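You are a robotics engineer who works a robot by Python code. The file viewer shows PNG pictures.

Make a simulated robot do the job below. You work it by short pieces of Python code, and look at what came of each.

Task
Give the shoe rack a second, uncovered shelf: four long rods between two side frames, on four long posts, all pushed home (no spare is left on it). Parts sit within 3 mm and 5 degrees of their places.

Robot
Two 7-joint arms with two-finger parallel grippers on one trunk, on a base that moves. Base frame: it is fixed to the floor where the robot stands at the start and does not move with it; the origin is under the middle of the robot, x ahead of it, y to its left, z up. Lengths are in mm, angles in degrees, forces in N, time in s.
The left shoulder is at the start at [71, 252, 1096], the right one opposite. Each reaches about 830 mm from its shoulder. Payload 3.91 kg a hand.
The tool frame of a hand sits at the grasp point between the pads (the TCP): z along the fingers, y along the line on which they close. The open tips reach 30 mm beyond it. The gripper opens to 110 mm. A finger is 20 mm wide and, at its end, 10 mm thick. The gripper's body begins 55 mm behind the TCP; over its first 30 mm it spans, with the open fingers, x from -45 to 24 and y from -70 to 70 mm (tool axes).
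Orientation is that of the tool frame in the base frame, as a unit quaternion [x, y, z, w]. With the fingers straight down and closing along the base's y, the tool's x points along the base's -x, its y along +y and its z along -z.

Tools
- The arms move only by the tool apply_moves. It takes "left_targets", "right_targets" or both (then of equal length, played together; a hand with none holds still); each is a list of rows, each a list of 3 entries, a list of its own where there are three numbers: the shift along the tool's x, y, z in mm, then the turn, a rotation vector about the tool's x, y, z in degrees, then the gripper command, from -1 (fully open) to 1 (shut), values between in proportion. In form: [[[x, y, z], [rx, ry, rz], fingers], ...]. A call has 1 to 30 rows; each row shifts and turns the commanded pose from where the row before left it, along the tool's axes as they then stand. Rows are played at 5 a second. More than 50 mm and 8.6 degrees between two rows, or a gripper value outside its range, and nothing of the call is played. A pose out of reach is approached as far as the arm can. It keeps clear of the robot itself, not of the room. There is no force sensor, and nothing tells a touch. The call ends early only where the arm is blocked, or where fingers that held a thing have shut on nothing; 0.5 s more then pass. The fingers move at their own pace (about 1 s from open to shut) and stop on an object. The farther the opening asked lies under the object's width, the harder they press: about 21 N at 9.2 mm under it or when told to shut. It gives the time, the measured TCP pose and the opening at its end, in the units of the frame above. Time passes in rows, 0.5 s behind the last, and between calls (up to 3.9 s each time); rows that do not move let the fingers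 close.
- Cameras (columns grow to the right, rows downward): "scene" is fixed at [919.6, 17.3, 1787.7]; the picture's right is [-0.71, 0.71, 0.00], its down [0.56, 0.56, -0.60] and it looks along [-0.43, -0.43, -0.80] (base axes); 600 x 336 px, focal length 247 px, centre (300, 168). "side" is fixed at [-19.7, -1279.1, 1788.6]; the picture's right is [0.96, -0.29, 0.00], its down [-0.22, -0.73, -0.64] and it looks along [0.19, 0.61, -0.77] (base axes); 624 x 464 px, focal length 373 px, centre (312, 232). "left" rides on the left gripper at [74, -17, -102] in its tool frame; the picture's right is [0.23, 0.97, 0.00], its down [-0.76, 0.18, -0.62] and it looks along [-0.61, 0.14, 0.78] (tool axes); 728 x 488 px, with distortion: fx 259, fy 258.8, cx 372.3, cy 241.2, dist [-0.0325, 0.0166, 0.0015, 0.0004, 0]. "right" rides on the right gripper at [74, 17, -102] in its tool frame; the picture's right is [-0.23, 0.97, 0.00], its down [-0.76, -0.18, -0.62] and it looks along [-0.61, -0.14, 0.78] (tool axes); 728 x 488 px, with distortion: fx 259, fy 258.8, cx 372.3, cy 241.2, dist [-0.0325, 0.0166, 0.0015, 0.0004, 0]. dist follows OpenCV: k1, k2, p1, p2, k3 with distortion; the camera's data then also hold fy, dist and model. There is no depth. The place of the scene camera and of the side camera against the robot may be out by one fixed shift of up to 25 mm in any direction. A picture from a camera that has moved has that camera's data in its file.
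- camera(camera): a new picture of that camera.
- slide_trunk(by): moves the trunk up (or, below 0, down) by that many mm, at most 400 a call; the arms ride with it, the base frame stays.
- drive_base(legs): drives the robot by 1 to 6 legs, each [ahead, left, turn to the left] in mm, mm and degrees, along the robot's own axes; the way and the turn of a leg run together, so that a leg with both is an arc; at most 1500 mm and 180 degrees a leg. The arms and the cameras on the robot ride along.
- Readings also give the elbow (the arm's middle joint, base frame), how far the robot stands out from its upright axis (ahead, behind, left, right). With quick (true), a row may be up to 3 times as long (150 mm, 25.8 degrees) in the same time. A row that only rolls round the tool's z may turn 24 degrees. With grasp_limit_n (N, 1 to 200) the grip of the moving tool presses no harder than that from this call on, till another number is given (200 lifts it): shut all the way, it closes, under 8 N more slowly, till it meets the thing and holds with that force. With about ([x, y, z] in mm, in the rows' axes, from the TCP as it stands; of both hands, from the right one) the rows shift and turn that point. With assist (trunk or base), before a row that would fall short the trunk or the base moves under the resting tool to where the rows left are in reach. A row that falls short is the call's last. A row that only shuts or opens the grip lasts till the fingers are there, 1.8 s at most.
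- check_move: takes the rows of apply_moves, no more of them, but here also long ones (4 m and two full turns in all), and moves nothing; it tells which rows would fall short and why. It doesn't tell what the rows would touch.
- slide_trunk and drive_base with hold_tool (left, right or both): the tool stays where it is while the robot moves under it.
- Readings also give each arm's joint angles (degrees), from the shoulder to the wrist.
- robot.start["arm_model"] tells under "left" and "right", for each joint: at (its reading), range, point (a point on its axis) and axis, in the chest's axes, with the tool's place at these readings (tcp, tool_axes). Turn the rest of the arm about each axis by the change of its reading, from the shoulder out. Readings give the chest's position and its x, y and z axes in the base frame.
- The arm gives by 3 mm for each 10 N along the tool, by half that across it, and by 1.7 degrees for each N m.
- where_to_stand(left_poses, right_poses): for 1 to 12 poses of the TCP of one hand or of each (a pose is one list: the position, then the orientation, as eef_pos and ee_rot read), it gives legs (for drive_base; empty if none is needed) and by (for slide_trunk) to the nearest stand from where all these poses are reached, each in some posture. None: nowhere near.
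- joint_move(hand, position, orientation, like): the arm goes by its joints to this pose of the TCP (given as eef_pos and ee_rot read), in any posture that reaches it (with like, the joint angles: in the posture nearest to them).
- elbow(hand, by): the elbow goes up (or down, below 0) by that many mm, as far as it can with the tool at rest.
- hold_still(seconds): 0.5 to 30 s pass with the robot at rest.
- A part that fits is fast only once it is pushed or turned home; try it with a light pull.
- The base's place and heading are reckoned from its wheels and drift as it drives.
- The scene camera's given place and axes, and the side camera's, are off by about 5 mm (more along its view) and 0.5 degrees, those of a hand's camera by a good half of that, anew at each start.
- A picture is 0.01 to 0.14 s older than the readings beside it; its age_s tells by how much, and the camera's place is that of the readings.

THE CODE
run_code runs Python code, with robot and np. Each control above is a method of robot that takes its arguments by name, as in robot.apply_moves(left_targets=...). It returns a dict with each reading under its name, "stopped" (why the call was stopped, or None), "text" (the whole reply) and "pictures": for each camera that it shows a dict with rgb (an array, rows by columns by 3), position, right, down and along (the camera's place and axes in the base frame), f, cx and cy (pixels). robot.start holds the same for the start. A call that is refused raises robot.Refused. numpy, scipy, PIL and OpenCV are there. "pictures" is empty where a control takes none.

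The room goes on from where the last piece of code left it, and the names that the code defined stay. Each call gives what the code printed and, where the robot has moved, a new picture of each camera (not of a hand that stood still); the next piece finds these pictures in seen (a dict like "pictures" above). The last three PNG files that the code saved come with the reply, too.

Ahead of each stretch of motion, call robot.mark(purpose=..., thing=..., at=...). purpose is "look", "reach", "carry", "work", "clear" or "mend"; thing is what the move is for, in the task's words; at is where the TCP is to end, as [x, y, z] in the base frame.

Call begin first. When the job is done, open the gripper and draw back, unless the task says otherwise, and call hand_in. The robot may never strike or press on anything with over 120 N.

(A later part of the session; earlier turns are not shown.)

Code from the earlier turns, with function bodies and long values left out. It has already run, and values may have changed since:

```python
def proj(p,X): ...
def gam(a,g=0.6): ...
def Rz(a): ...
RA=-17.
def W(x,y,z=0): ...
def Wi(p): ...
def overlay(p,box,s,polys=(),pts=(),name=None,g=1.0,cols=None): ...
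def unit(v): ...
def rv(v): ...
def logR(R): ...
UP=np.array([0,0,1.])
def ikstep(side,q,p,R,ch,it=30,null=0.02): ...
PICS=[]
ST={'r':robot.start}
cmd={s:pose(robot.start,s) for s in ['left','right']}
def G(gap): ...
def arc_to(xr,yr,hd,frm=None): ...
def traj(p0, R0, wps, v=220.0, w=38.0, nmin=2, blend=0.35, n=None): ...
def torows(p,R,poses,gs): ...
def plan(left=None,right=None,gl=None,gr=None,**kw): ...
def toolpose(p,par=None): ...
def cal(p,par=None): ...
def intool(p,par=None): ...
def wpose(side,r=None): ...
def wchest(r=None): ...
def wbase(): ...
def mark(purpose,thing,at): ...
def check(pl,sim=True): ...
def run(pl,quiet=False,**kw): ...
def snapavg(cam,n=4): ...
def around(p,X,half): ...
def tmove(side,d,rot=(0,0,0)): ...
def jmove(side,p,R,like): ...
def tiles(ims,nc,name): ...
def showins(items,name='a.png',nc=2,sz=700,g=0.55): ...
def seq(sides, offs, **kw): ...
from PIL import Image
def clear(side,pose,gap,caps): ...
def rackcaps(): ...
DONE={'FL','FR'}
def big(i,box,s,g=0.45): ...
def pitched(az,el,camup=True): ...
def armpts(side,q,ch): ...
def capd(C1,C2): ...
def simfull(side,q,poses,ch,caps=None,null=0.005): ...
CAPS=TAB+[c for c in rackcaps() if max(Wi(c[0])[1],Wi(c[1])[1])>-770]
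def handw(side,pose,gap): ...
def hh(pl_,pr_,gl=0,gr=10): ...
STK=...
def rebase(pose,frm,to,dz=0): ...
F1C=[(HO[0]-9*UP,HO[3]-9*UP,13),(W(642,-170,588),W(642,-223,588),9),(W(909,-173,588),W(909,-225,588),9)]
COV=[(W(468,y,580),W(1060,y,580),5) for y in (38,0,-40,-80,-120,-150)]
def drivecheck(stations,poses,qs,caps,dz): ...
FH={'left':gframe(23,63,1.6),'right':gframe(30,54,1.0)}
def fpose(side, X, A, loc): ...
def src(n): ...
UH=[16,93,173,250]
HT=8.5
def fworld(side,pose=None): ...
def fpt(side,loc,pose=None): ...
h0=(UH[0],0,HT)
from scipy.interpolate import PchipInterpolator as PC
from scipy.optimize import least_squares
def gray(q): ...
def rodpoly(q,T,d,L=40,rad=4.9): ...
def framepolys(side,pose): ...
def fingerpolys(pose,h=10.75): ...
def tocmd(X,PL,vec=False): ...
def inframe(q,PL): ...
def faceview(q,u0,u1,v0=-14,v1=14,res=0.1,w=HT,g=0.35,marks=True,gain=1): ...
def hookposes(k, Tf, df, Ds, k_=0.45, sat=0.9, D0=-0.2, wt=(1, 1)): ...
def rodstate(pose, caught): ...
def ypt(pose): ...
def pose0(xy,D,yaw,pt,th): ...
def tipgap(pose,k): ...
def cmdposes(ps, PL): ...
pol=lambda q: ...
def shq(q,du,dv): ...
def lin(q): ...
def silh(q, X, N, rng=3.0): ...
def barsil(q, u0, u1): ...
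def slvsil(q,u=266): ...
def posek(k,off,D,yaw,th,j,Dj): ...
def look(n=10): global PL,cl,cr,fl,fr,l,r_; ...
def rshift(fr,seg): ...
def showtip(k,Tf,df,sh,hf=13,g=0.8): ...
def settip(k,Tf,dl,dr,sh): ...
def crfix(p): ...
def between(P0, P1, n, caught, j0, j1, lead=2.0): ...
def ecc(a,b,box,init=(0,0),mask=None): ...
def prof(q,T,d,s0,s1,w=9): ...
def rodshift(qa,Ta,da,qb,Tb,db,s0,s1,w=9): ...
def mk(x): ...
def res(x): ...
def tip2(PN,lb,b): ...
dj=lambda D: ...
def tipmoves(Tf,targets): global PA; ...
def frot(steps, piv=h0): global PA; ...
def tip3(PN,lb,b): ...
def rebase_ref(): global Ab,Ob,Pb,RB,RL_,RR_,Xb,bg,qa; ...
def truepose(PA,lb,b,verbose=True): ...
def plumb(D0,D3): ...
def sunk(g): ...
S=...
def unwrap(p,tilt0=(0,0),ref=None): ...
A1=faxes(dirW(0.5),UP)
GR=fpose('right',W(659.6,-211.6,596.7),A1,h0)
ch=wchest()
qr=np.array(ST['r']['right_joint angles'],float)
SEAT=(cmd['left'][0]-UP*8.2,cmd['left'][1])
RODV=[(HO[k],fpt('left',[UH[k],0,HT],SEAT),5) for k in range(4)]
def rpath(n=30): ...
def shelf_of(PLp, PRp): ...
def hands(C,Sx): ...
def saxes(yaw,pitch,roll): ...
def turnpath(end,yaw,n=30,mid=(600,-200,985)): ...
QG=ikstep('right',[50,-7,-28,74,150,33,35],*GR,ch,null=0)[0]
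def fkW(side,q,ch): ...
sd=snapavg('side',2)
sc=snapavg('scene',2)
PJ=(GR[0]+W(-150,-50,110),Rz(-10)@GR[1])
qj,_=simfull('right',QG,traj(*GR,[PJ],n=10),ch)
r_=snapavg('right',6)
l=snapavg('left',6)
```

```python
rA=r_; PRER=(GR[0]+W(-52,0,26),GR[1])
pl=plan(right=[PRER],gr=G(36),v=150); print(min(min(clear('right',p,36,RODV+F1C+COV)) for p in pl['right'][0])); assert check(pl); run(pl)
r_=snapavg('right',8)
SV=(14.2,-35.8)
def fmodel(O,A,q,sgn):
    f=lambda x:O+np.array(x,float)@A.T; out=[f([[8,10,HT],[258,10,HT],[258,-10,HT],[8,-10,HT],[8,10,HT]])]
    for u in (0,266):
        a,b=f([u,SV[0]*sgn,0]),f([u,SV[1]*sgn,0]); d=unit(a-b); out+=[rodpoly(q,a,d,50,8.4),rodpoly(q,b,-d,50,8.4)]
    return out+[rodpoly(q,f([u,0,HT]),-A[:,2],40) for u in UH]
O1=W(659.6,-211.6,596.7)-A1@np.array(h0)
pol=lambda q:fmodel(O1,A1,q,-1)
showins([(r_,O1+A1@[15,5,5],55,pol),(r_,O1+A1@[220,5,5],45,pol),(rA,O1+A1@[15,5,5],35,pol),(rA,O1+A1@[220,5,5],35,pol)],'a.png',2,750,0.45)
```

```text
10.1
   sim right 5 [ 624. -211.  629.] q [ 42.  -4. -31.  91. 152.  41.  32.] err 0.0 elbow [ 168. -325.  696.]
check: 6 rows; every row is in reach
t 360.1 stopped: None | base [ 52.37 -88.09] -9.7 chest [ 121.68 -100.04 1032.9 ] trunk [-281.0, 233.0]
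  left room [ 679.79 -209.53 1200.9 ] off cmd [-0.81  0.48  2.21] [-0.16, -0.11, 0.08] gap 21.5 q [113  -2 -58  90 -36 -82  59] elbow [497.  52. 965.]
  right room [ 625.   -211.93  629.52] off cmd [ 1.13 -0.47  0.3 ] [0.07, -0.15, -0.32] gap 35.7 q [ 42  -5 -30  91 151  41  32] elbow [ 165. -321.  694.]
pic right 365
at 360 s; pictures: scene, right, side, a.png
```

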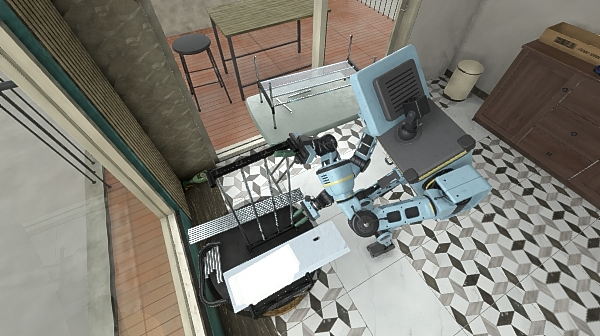

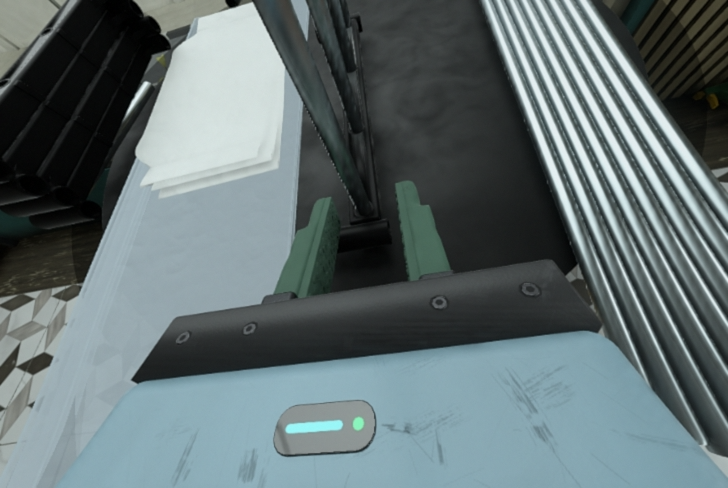

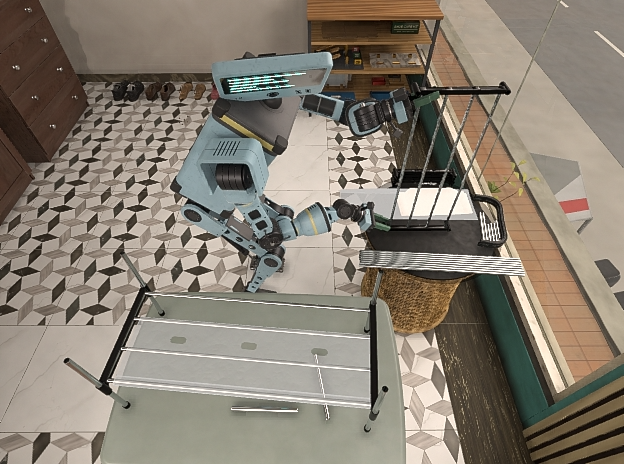

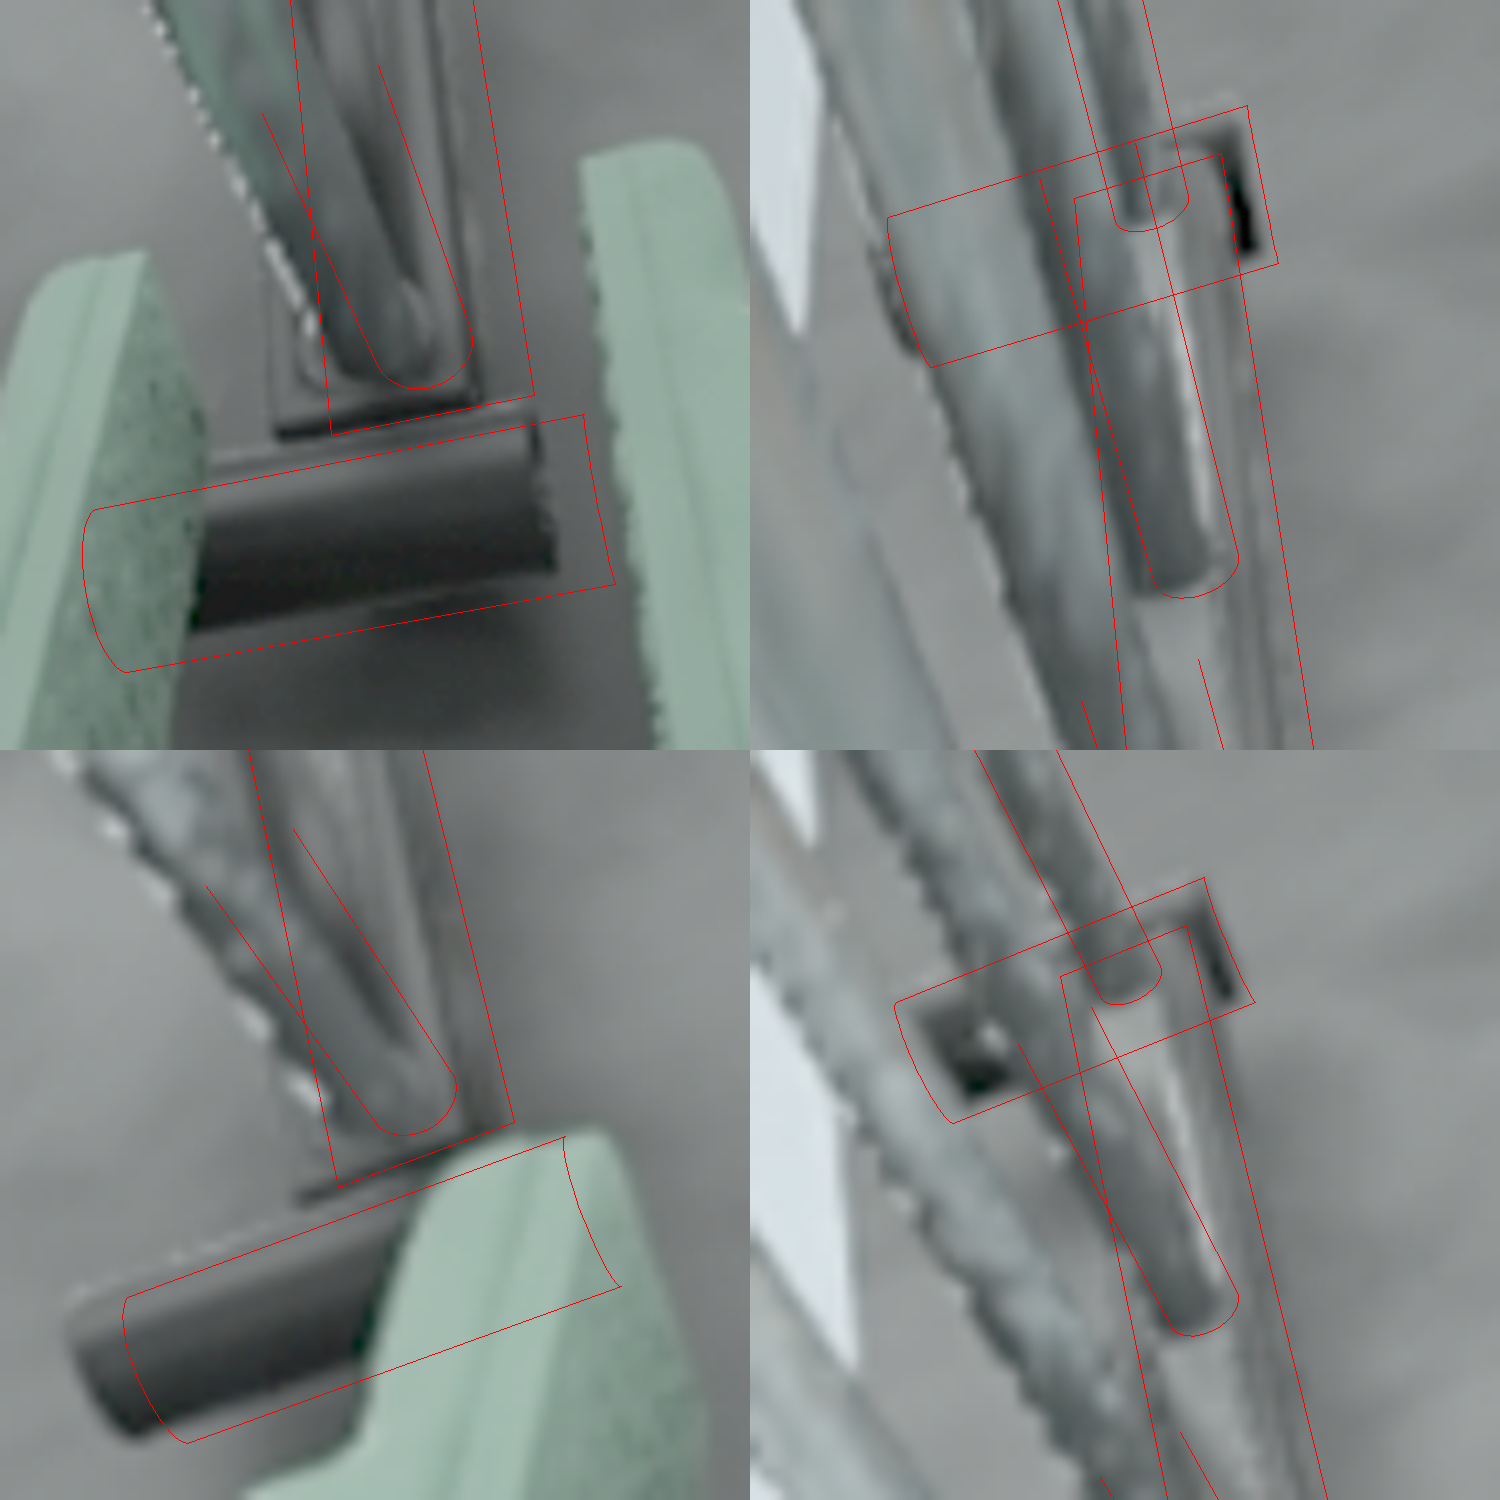

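```python
qa_,qb_=cal(r_),cal(rA); f=lambda x:O1+A1@np.array(x,float)
obs=[(qa_,[8,0,HT],(-55.5,-4.5),750/110),(qa_,[0,-14.2,0],(-56.5,-7),750/110),(qa_,[266.5,-14.2,0],(-14,5),750/90),(qa_,[173,0,HT],(-27,2),750/90),(qb_,[8,10,HT],(-41,6),750/70),(qb_,[0,35.8,0],(-56,4.5),750/70),(qb_,[266.5,-14.2,0],(-10,12),750/70)]
def mod(x): return O1+A1@x[:3],A1@rv([0,x[3],x[4]])
def res(x):
    O,A=mod(x); return np.r_[np.concatenate([(proj(q,O+A@np.array(X,float))-proj(q,f(X)))[0]-np.array(d)/s for q,X,d,s in obs])/0.5,x[3]/0.2,x[2]/2]
s=least_squares(res,np.zeros(5)); print(s.x,res(s.x)); O1,A1=mod(s.x)
GR=fpose('right',O1,A1,(0,0,0)); print(Wi(GR[0]),Wi(O1)); t,R=toolpose(r_); print(Wi(t-cmd['right'][0]),Wi(logR(R@cmd['right'][1].T)))
print(Wi(fworld('left',toolpose(l))[0]),ypt(toolpose(l)))
```

```text
[ 2.    5.49 -0.46  0.12 -0.74] [ 0.1  -0.16 -0.2   0.85 -0.05  0.24 -0.04  0.52 -1.37 -0.42  1.57 -0.75 -0.27 -1.34  0.58 -0.23]
[ 677.86 -206.37  602.69] [ 645.56 -206.23  587.74]
[ 0.97 -0.42  0.71] [ 0.06 -0.18 -0.3 ]
[ 643.94 -210.08 1214.33] (np.float64(0.6418864109007671), np.float64(0.28411898669690133), np.float64(0.4887314038891292))
at 360 s; pictures: none, as the robot has not moved
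```

```python
PR=toolpose(r_); Q=cmd['right'][1]@PR[1].T; GC=(GR[0]+(cmd['right'][0]-PR[0])*0.7+UP*0.2,Q@GR[1])
pl=plan(right=[(GC[0]+W(-10,0,14),GC[1]),GC],v=70)
RODV=[(O1+A1@[u,0,HT],fpt('left',[u,0,HT]),5) for u in UH]; SLV=[(O1+A1@[0,-14,0],O1+A1@[0,36,0],8.5)]
print([np.round(clear('right',p,36,RODV)+clear('right',p,36,SLV)).tolist() for p in pl['right'][0]]); assert check(pl,False); run(pl)
rB=r_; r_=snapavg('right',12); q=intool(r_); o,B=FH['right']
ims=[overlay(q,around(q,o+B@np.array(X,float),hf),760/(2*hf),fmodel(o,B,q,-1),g=0.45,cols=[(255,0,0)]) for X,hf in (([45,3,8],75),([205,5,5],45))]; tiles(ims,2,'a.png')
```

```text
[[9.0, 65.0, 10.0, 78.0], [10.0, 53.0, 12.0, 66.0], [12.0, 41.0, 14.0, 54.0], [13.0, 29.0, 16.0, 42.0], [13.0, 21.0, 12.0, 31.0], [13.0, 17.0, 9.0, 25.0]]
check: 6 rows; every row is in reach
t 361.8 stopped: None | base [ 52.37 -88.09] -9.7 chest [ 121.48 -100.09 1032.9 ] trunk [-281.0, 233.0]
  left room [ 679.6  -209.59 1200.94] off cmd [-1.    0.41  2.25] [-0.16, -0.11, 0.08] gap 21.5 q [113  -2 -58  90 -36 -82  59] elbow [497.  52. 965.]
  right room [ 677.25 -205.02  603.18] off cmd [0.07 1.05 0.79] [0.16, -0.43, 0.09] gap 35.7 q [ 50  -9 -27  73 148  33  36] elbow [ 215. -302.  713.]
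pic right 366
at 362 s; pictures: scene, right, side, a.png
```

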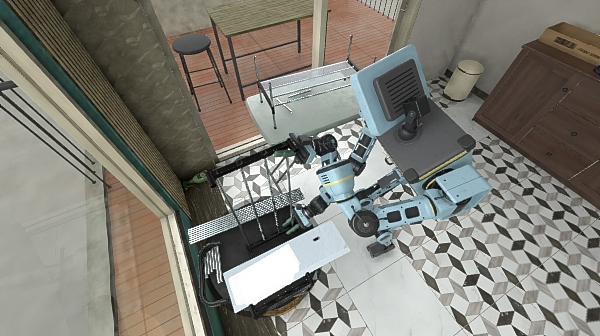

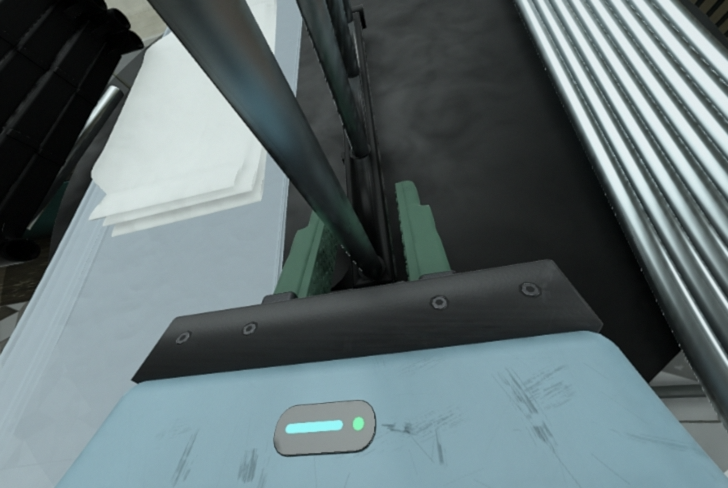

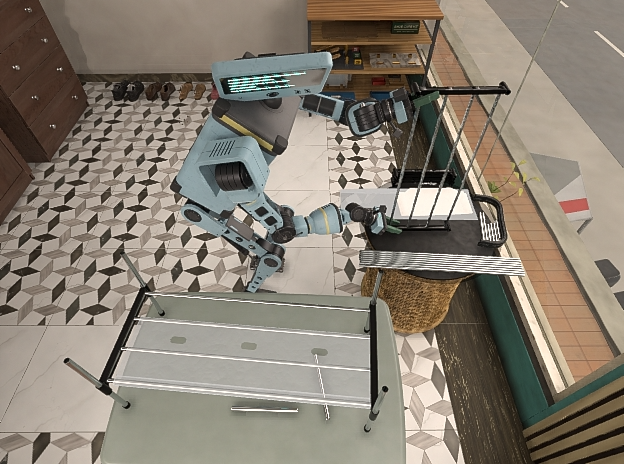

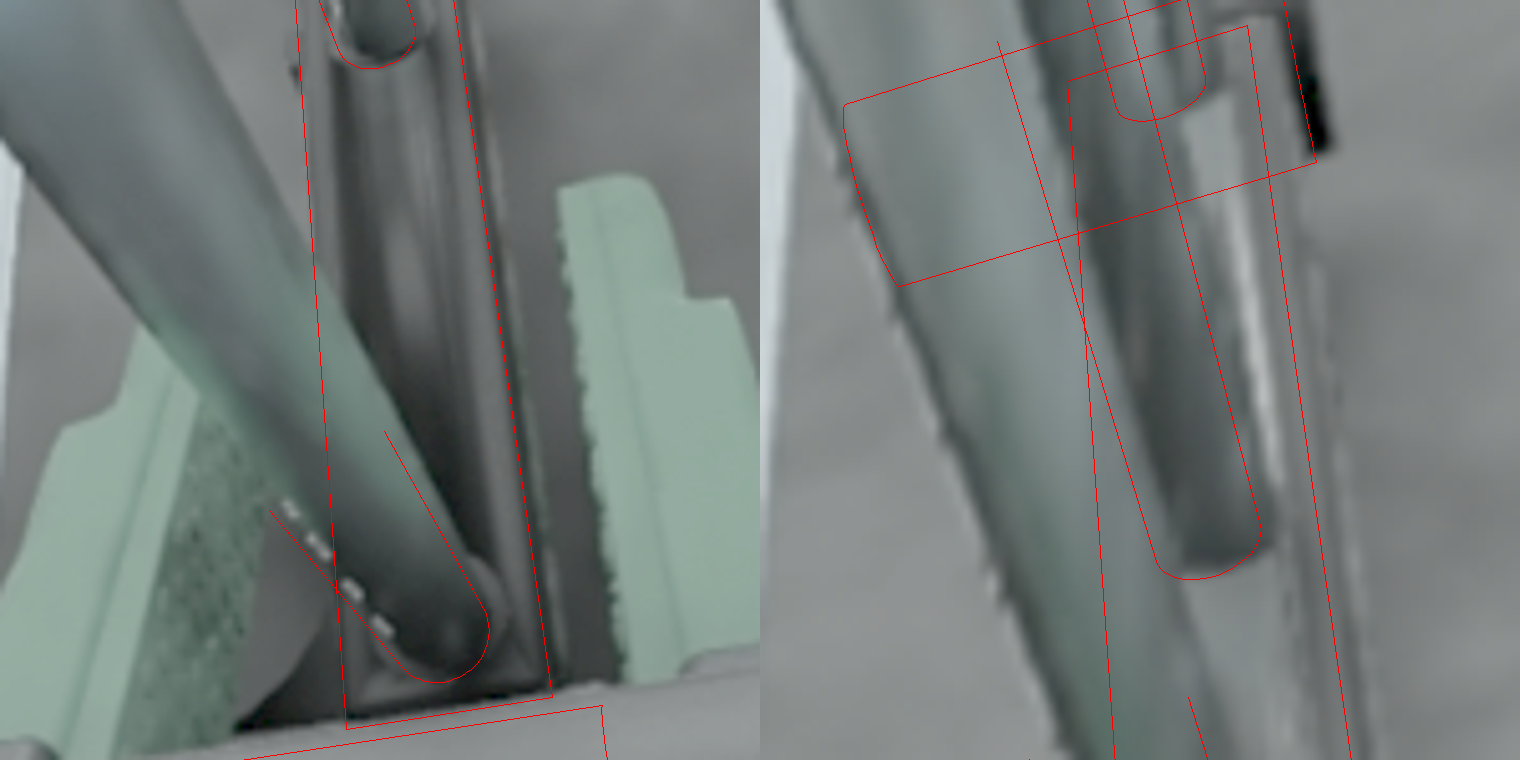

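```python
P1=tmove('right',[0,0.4,0]); run({'right':([P1,P1],torows(*cmd['right'],[P1,P1],[G(27),1]))})
r_=snapavg('right',16); l=snapavg('left',8); q=intool(r_); o,B=FH['right']; q['rgb']=(gray(q)*2).clip(0,255).astype(np.uint8)
ims=[overlay(q,bx,760/(bx[2]-bx[0]),fmodel(o,B,q,-1),g=0.7,cols=[(255,0,0)]) for bx in ((335,235,405,305),(330,120,390,180),(325,0,385,60),(325,45,385,105))]; tiles(ims,2,'a.png')
```

```text
t 362.7 stopped: None | base [ 52.37 -88.09] -9.7 chest [ 121.58 -100.07 1032.9 ] trunk [-281.0, 233.0]
  left room [ 679.68 -209.49 1200.94] off cmd [-0.93  0.51  2.26] [-0.16, -0.11, 0.08] gap 21.5 q [113  -2 -58  90 -36 -82  59] elbow [497.  52. 965.]
  right room [ 677.24 -205.5   603.19] off cmd [0.06 0.97 0.8 ] [0.36, 0.02, 0.12] gap 21.4 q [ 50  -9 -27  74 149  34  35] elbow [ 216. -308.  713.]
pic right 367
pic left 368
at 363 s; pictures: scene, right, side, a.png
```

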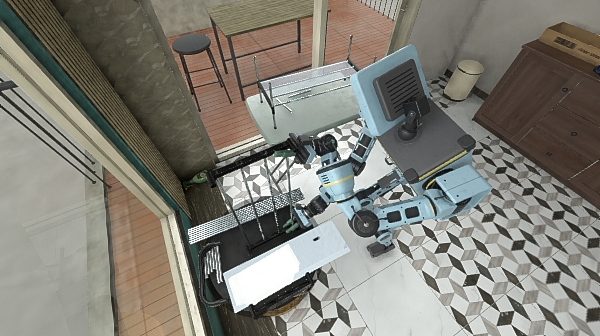

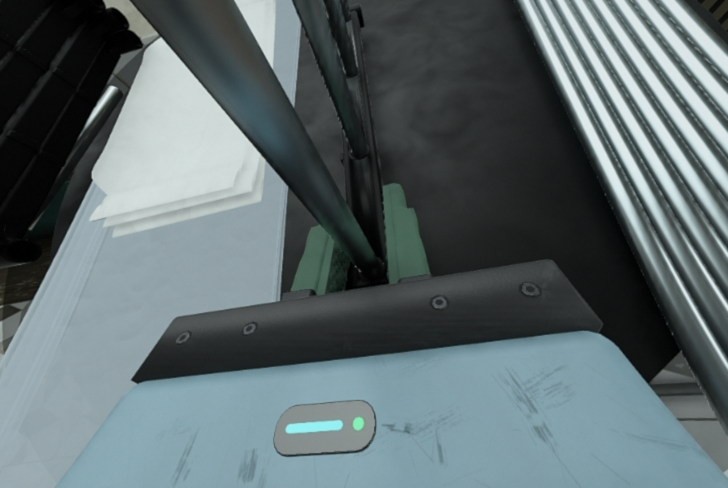

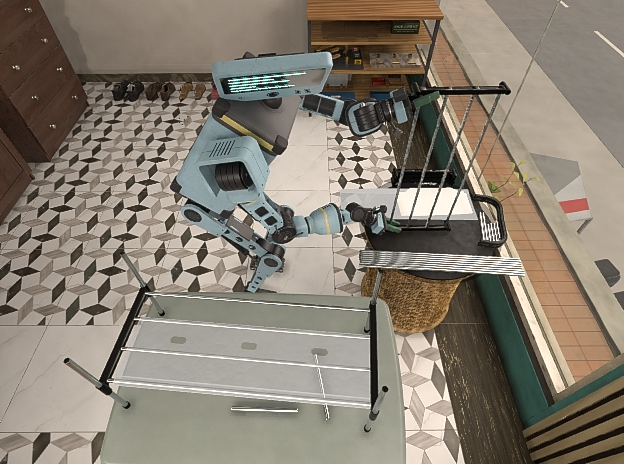

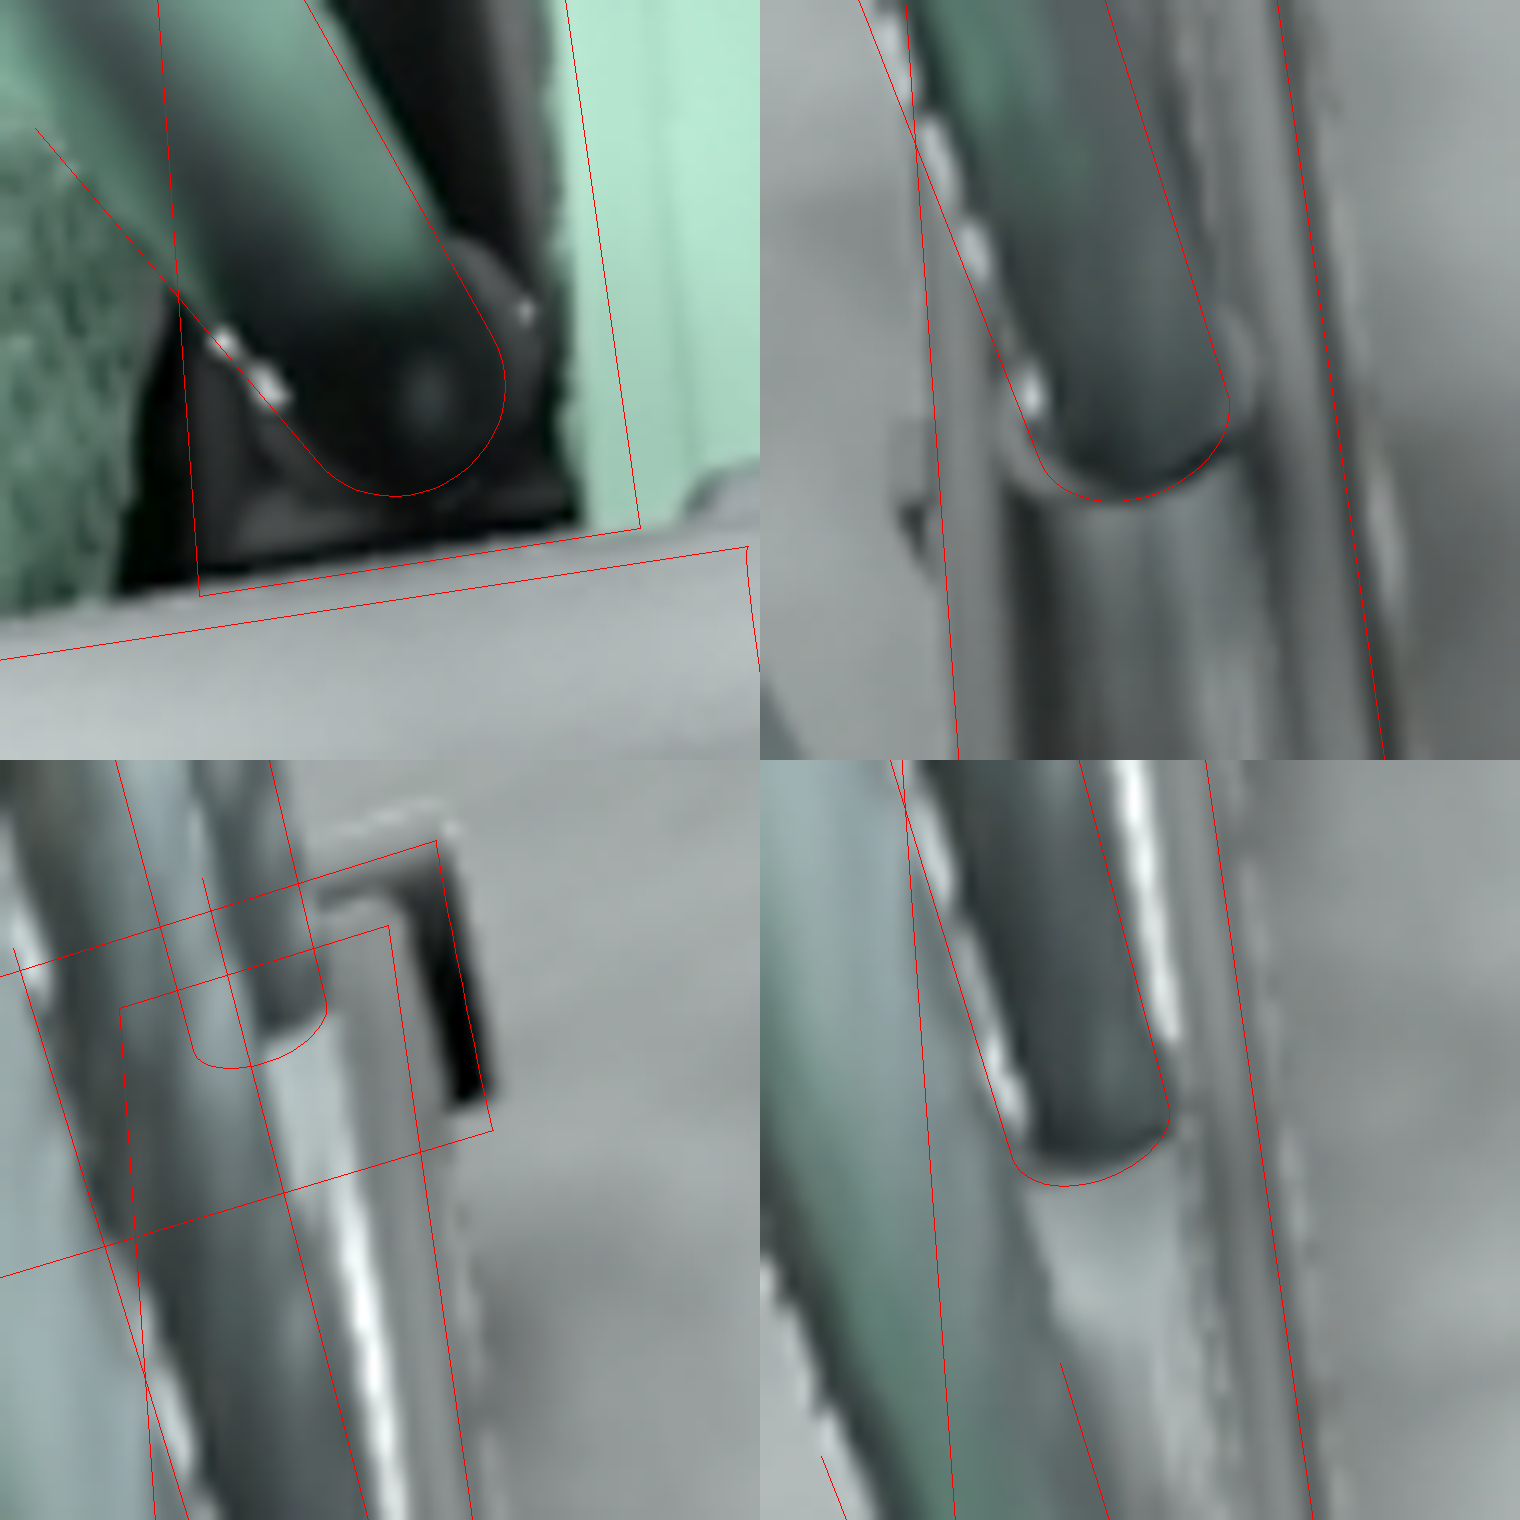

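```python
o,B=FH['right']; FH['right']=(o+B@np.array([0.6,0,0.3]),B@rv([0,-0.08,0])); RREF=r_; LREF=l
o,B=FH['left']; FH['left']=(o,B@rv([0,-0.13,0]))
C_,S_=shelf_of(cmd['left'],cmd['right']); REL={s:(S_.T@(cmd[s][0]-C_),S_.T@cmd[s][1]) for s in cmd}
def spacing(Pl,Pr): return [round(float(np.linalg.norm(fpt('left',[u,0,0],Pl)-fpt('right',[u,0,0],Pr))),1) for u in (0,266)]
print('cmd',spacing(cmd['left'],cmd['right']),'read',spacing(wpose('left'),wpose('right')))
def hands(C,Sx,sq=0,toe=0):
    out={}
    for s,(p,R) in REL.items():
        sg=1 if s=='left' else -1; out[s]=(C+Sx@(p-[0,sg*sq/2,0]),Sx@rv([0,0,-sg*toe])@R)
    return out
def turnpath(end,yaw,ts,mid):
    Xs=PC([0,.16,.55,1],[Wi(C_),Wi(C_)+[-3,3,48],mid,end]); ro=PC([0,.08,.2,.9,1],[90,90,83,5,0]); yw=PC([0,.15,1],[0.5,0.5,yaw]); Q=saxes(0.5,0,90).T@S_
    return [hands(W(*Xs(t)),saxes(float(yw(t)),0,float(ro(t)))@rv(logR(Q)*(1-t)),min(1,t*30)*1.5+t*1.5,min(1,t*30)*0.2) for t in ts]
ts=np.r_[0.004,0.014,np.arange(0.03,0.975,0.0215),0.99,1]; TPth=turnpath((630,-80,1130),-10,ts,(635,-135,990)); print(len(TPth))
ch=wchest(); qs={s:np.array(ST['r'][s+'_joint angles'],float) for s in cmd}
for s in cmd: qq,i=simfull(s,qs[s],[h[s] for h in TPth],ch,CAPS); print(s,np.round(qq),i)
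print('lowest of right hand',[round(handw('right',h['right'],21.4)[:,2].min()) for h in TPth[:14]])
mkpl=lambda H:{s:([h[s] for h in H],torows(*cmd[s],[h[s] for h in H],[1]*len(H))) for s in cmd}
assert check(mkpl(TPth),False)
mark('carry','shelf of four long rods and two side frames',TPth[-1]['left'][0]); run(mkpl(TPth[:25]))
print('cmd',spacing(cmd['left'],cmd['right']),'read',spacing(wpose('left'),wpose('right')))
l=snapavg('left',4); r_=snapavg('right',4)
tiles([big(l['id'],(300,0,480,310),3,0.55),big(r_['id'],(270,0,450,310),3,0.55)],2,'a.png')
```

```text
cmd [624.2, 625.3] read [625.6, 627.3]
48
left [ 84.  15.   5. 121.  -8. -83.  98.] {'m': 18, 'e': np.float64(0.1), 'c': 479, 's6': 81, 'dq': 2}
right [ 96.   9. -36. 116. 147. 104. -57.] {'m': 11, 'e': np.float64(0.1), 'c': 119, 's6': 34, 'dq': 3}
lowest of right hand [581, 585, 591, 599, 606, 613, 619, 624, 628, 631, 635, 638, 642, 645]
check: 48 rows; every row is in reach
t 368.2 stopped: None | base [ 52.39 -88.19] -9.7 chest [ 121.82 -100.21 1033.  ] trunk [-281.0, 233.0]
  left room [ 674.51   48.73 1211.84] off cmd [-1.66  0.29  1.38] [0.13, 0.26, 0.34] gap 21.5 q [ 98  16 -28 120 -29 -87  73] elbow [490. 168. 898.]
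  right room [ 662.03 -337.15  756.49] off cmd [-0.63 -1.68 -0.83] [0.16, -0.06, 0.2] gap 21.4 q [ 56   8 -33 101 149  64   5] elbow [ 232. -406.  721.]
cmd [622.2, 621.4] read [625.2, 623.8]
pic left 369
pic right 370
at 368 s; pictures: scene, right, left, side, a.png
```

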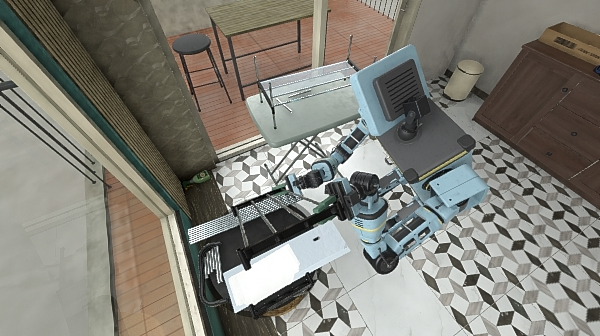

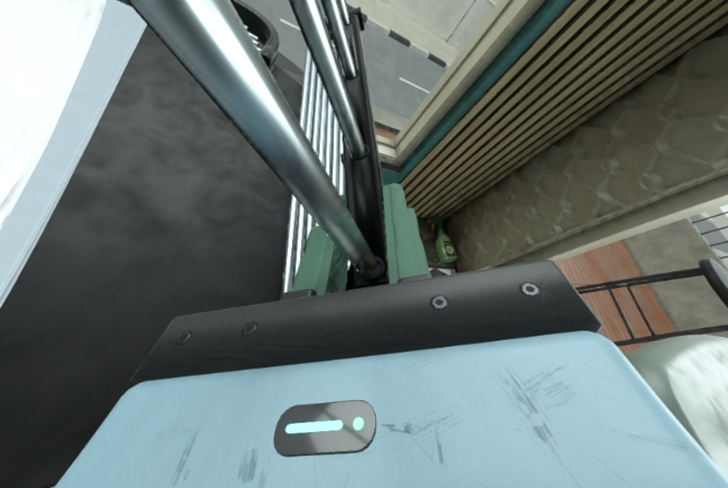

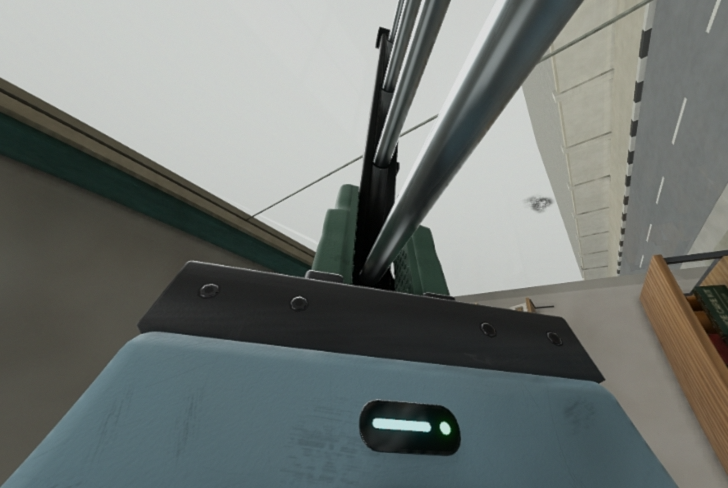

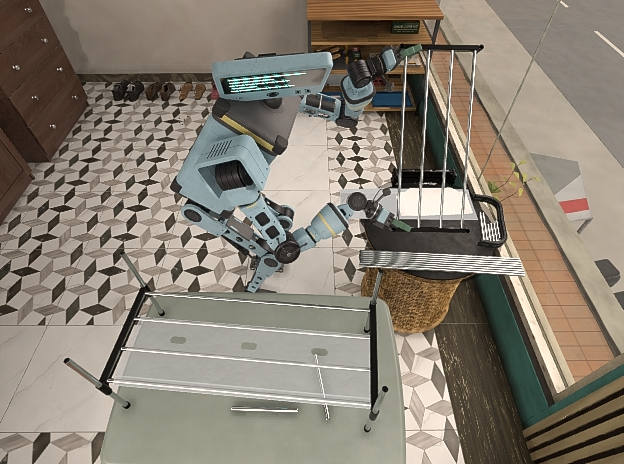

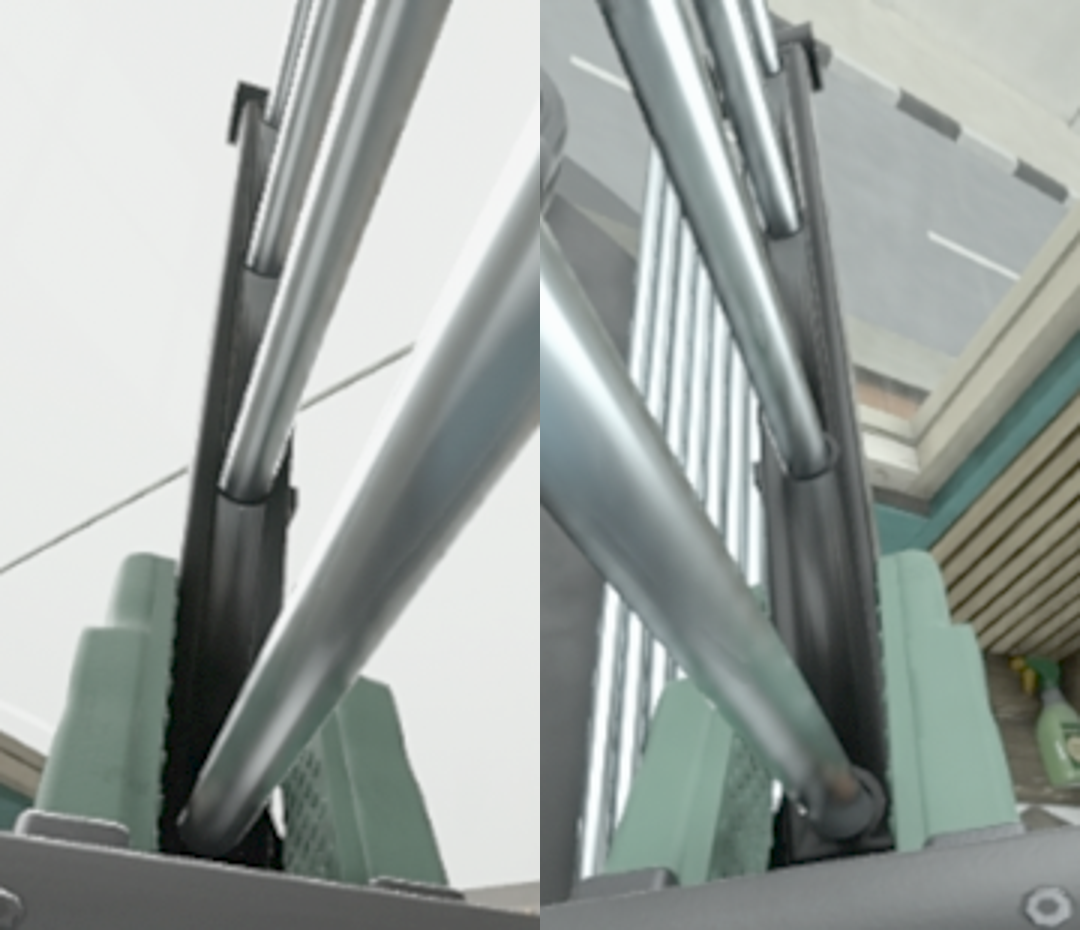

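```python
qs={s:np.array(ST['r'][s+'_joint angles'],float) for s in cmd}
for s in cmd: qq,i=simfull(s,qs[s],[h[s] for h in TPth[25:]],ch,CAPS); print(s,np.round(qq),i)
assert check(mkpl(TPth[25:]),False); run(mkpl(TPth[25:]))
print('cmd',spacing(cmd['left'],cmd['right']),'read',spacing(wpose('left'),wpose('right')))
l=snapavg('left',10); r_=snapavg('right',10); print(ST['r']['stands out'])
tiles([big(l['id'],(300,0,480,310),3,0.55),big(r_['id'],(270,0,450,310),3,0.55)],2,'a.png')
```

```text
left [ 84.  15.   5. 121.  -8. -83.  97.] {'m': 18, 'e': np.float64(0.1), 'c': 687, 's6': 81, 'dq': 2}
right [ 96.   9. -36. 116. 148. 104. -56.] {'m': 11, 'e': np.float64(0.1), 'c': 118, 's6': 67, 'dq': 3}
check: 23 rows; every row is in reach
t 373.2 stopped: None | base [ 52.39 -88.19] -9.7 chest [ 121.82 -100.21 1032.8 ] trunk [-281.0, 233.0]
  left room [ 716.91  208.18 1130.7 ] off cmd [0.16 1.66 0.74] [0.02, 0.23, 0.03] gap 21.5 q [ 84  16   5 121  -7 -83  98] elbow [455. 193. 836.]
  right room [ 609.37 -380.26 1130.37] off cmd [-0.49 -3.18  0.33] [0.04, -0.38, 0.04] gap 21.4 q [ 89  -2 -26 117 138  95 -68] elbow [ 383. -374.  850.]
cmd [621.4, 620.7] read [626.3, 625.6]
pic left 371
pic right 372
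[634.0, 318.0, 425.0, 313.0]
at 373 s; pictures: scene, right, left, side, a.png
```

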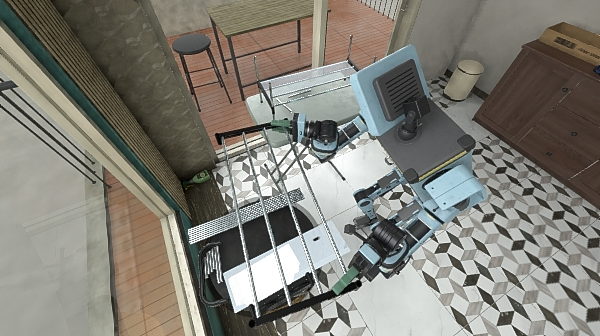

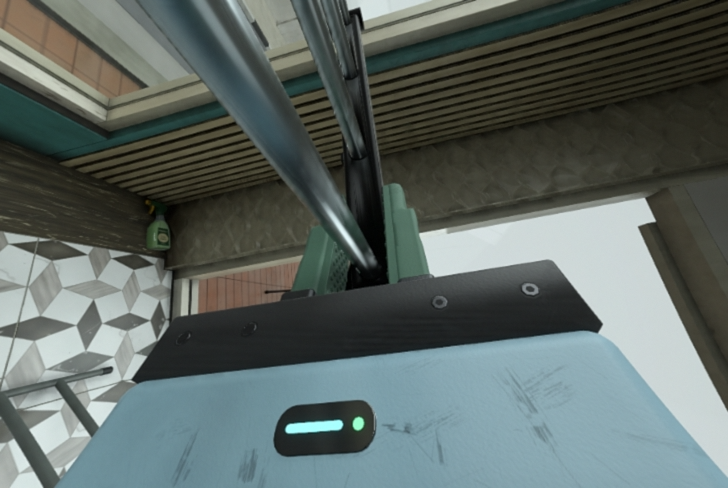

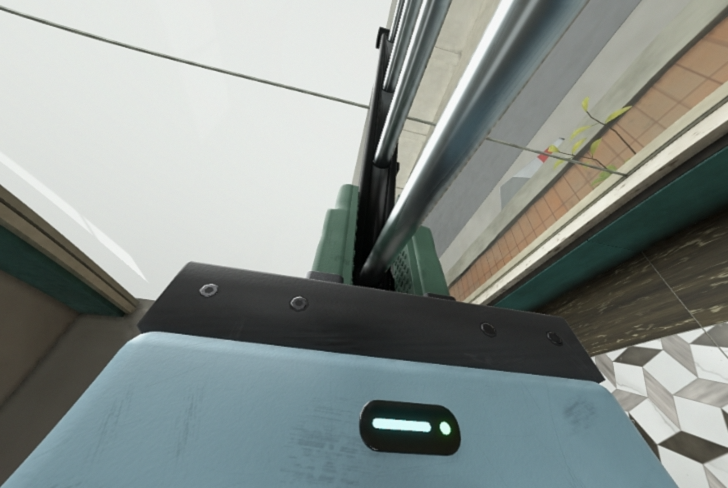

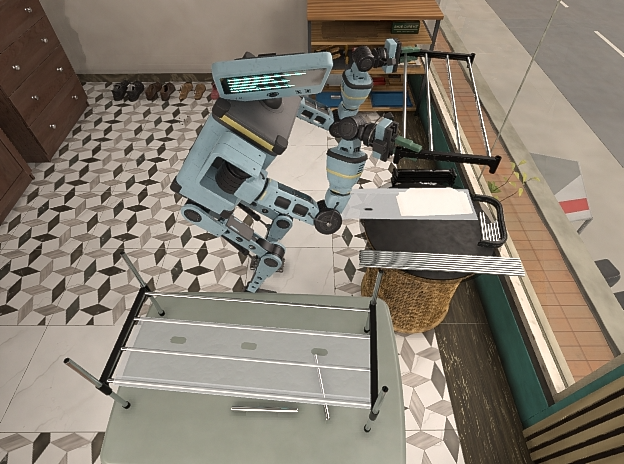

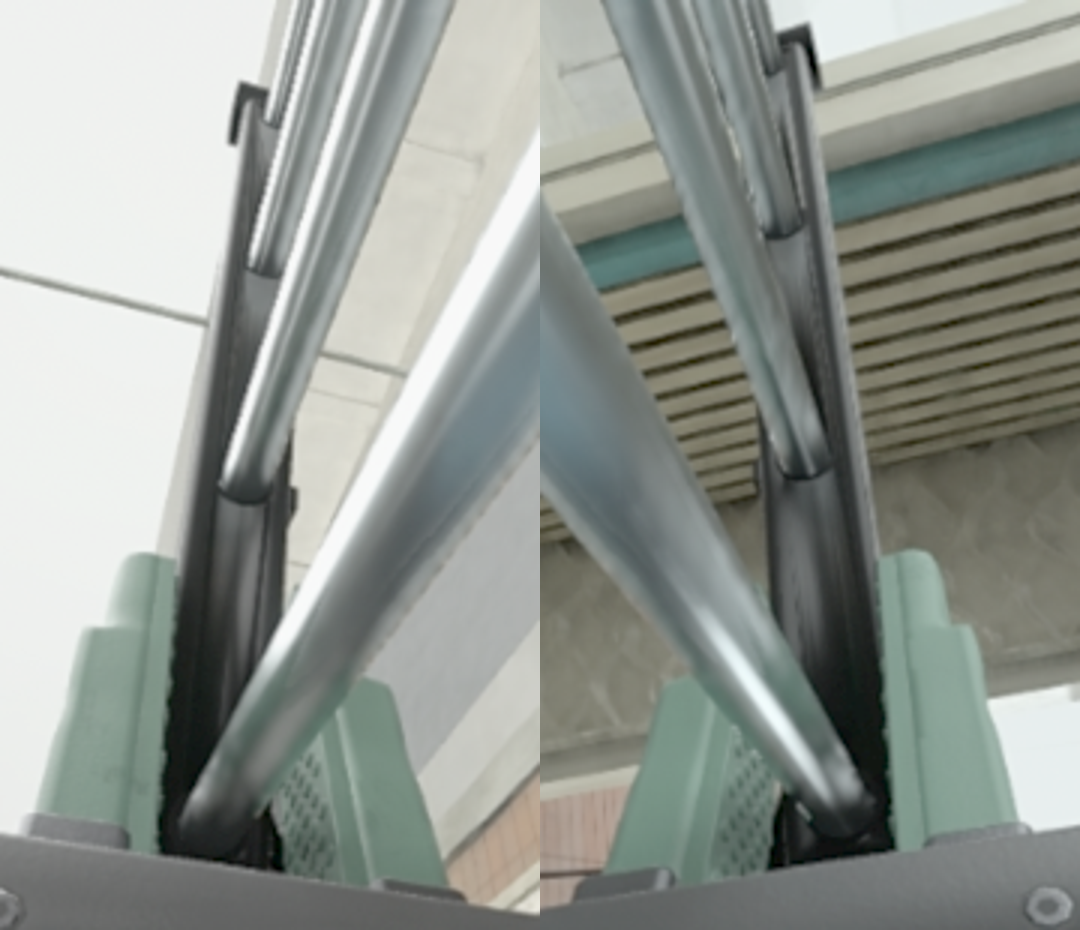

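```python
b=wbase(); here=(*Wi([*b[:2],0])[:2],b[2]-RA); tgt=(134,-81,-94.7); qs={s:np.array(ST['r'][s+'_joint angles'],float) for s in cmd}
drivecheck([here,tgt],dict(cmd),qs,CAPS+rackcaps()+COV+STK,-80)
print(arc_to(*tgt,frm=wbase())); print({k:Wi(v) for k,v in S.items()} if isinstance(S,dict) else type(S))
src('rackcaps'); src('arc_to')
```

```text
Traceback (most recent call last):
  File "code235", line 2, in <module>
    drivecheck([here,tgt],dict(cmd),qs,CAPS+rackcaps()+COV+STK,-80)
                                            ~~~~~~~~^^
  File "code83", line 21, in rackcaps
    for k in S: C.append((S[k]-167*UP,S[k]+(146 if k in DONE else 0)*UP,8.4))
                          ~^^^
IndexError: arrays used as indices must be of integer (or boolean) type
at 373 s; pictures: none, as the robot has not moved
```

```python
S={'NL':W(498.5,-752.3,919.3),'FL':W(475.1,-1018.3,919.3),'NR':W(-123,-700.5,919.3),'FR':W(-146,-966.1,919.3)}; SOCK=dict(S); print(DONE)
drivecheck([here,tgt],dict(cmd),qs,CAPS+rackcaps()+COV+STK,-80)
print(arc_to(*tgt,frm=wbase()))
for s in cmd: print(s,[np.round(Wi(fpt(s,[u,0,0],rebase(cmd[s],here,tgt)))) for u in (0,266)])
SD0=snapavg('side',24); SC0=snapavg('scene',16); q=cal(SD0)
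pol=lambda q:[rodpoly(q,SOCK[k]+UP*146,UP,146,6.35) for k in SOCK]
showins([(SD0,SOCK[k]+UP*90,32,pol) for k in SOCK],'a.png',2,700,0.8)
```

```text
{'NR', 'FL', 'FR', 'NL'}
[[ 52  61  70  81  92 103 114 124 134]
 [-88 -81 -75 -71 -69 -69 -71 -75 -81]
 [402 390 396 423 430 324 228 124  32]
 [366 259 170 136 182 188 178  99  33]
 [235 204 174 174 190 199 233 201 136]
 [211 168 135 114 103 102 112 132 148]]
[48.699118538144546, 75.63241922456669, -85.0211068153463]
left [array([ 502., -683., 1130.]), array([ 477., -948., 1129.])]
right [array([-117., -629., 1130.]), array([-141., -894., 1131.])]
pic side 373
pic scene 374
at 373 s; pictures: a.png
```

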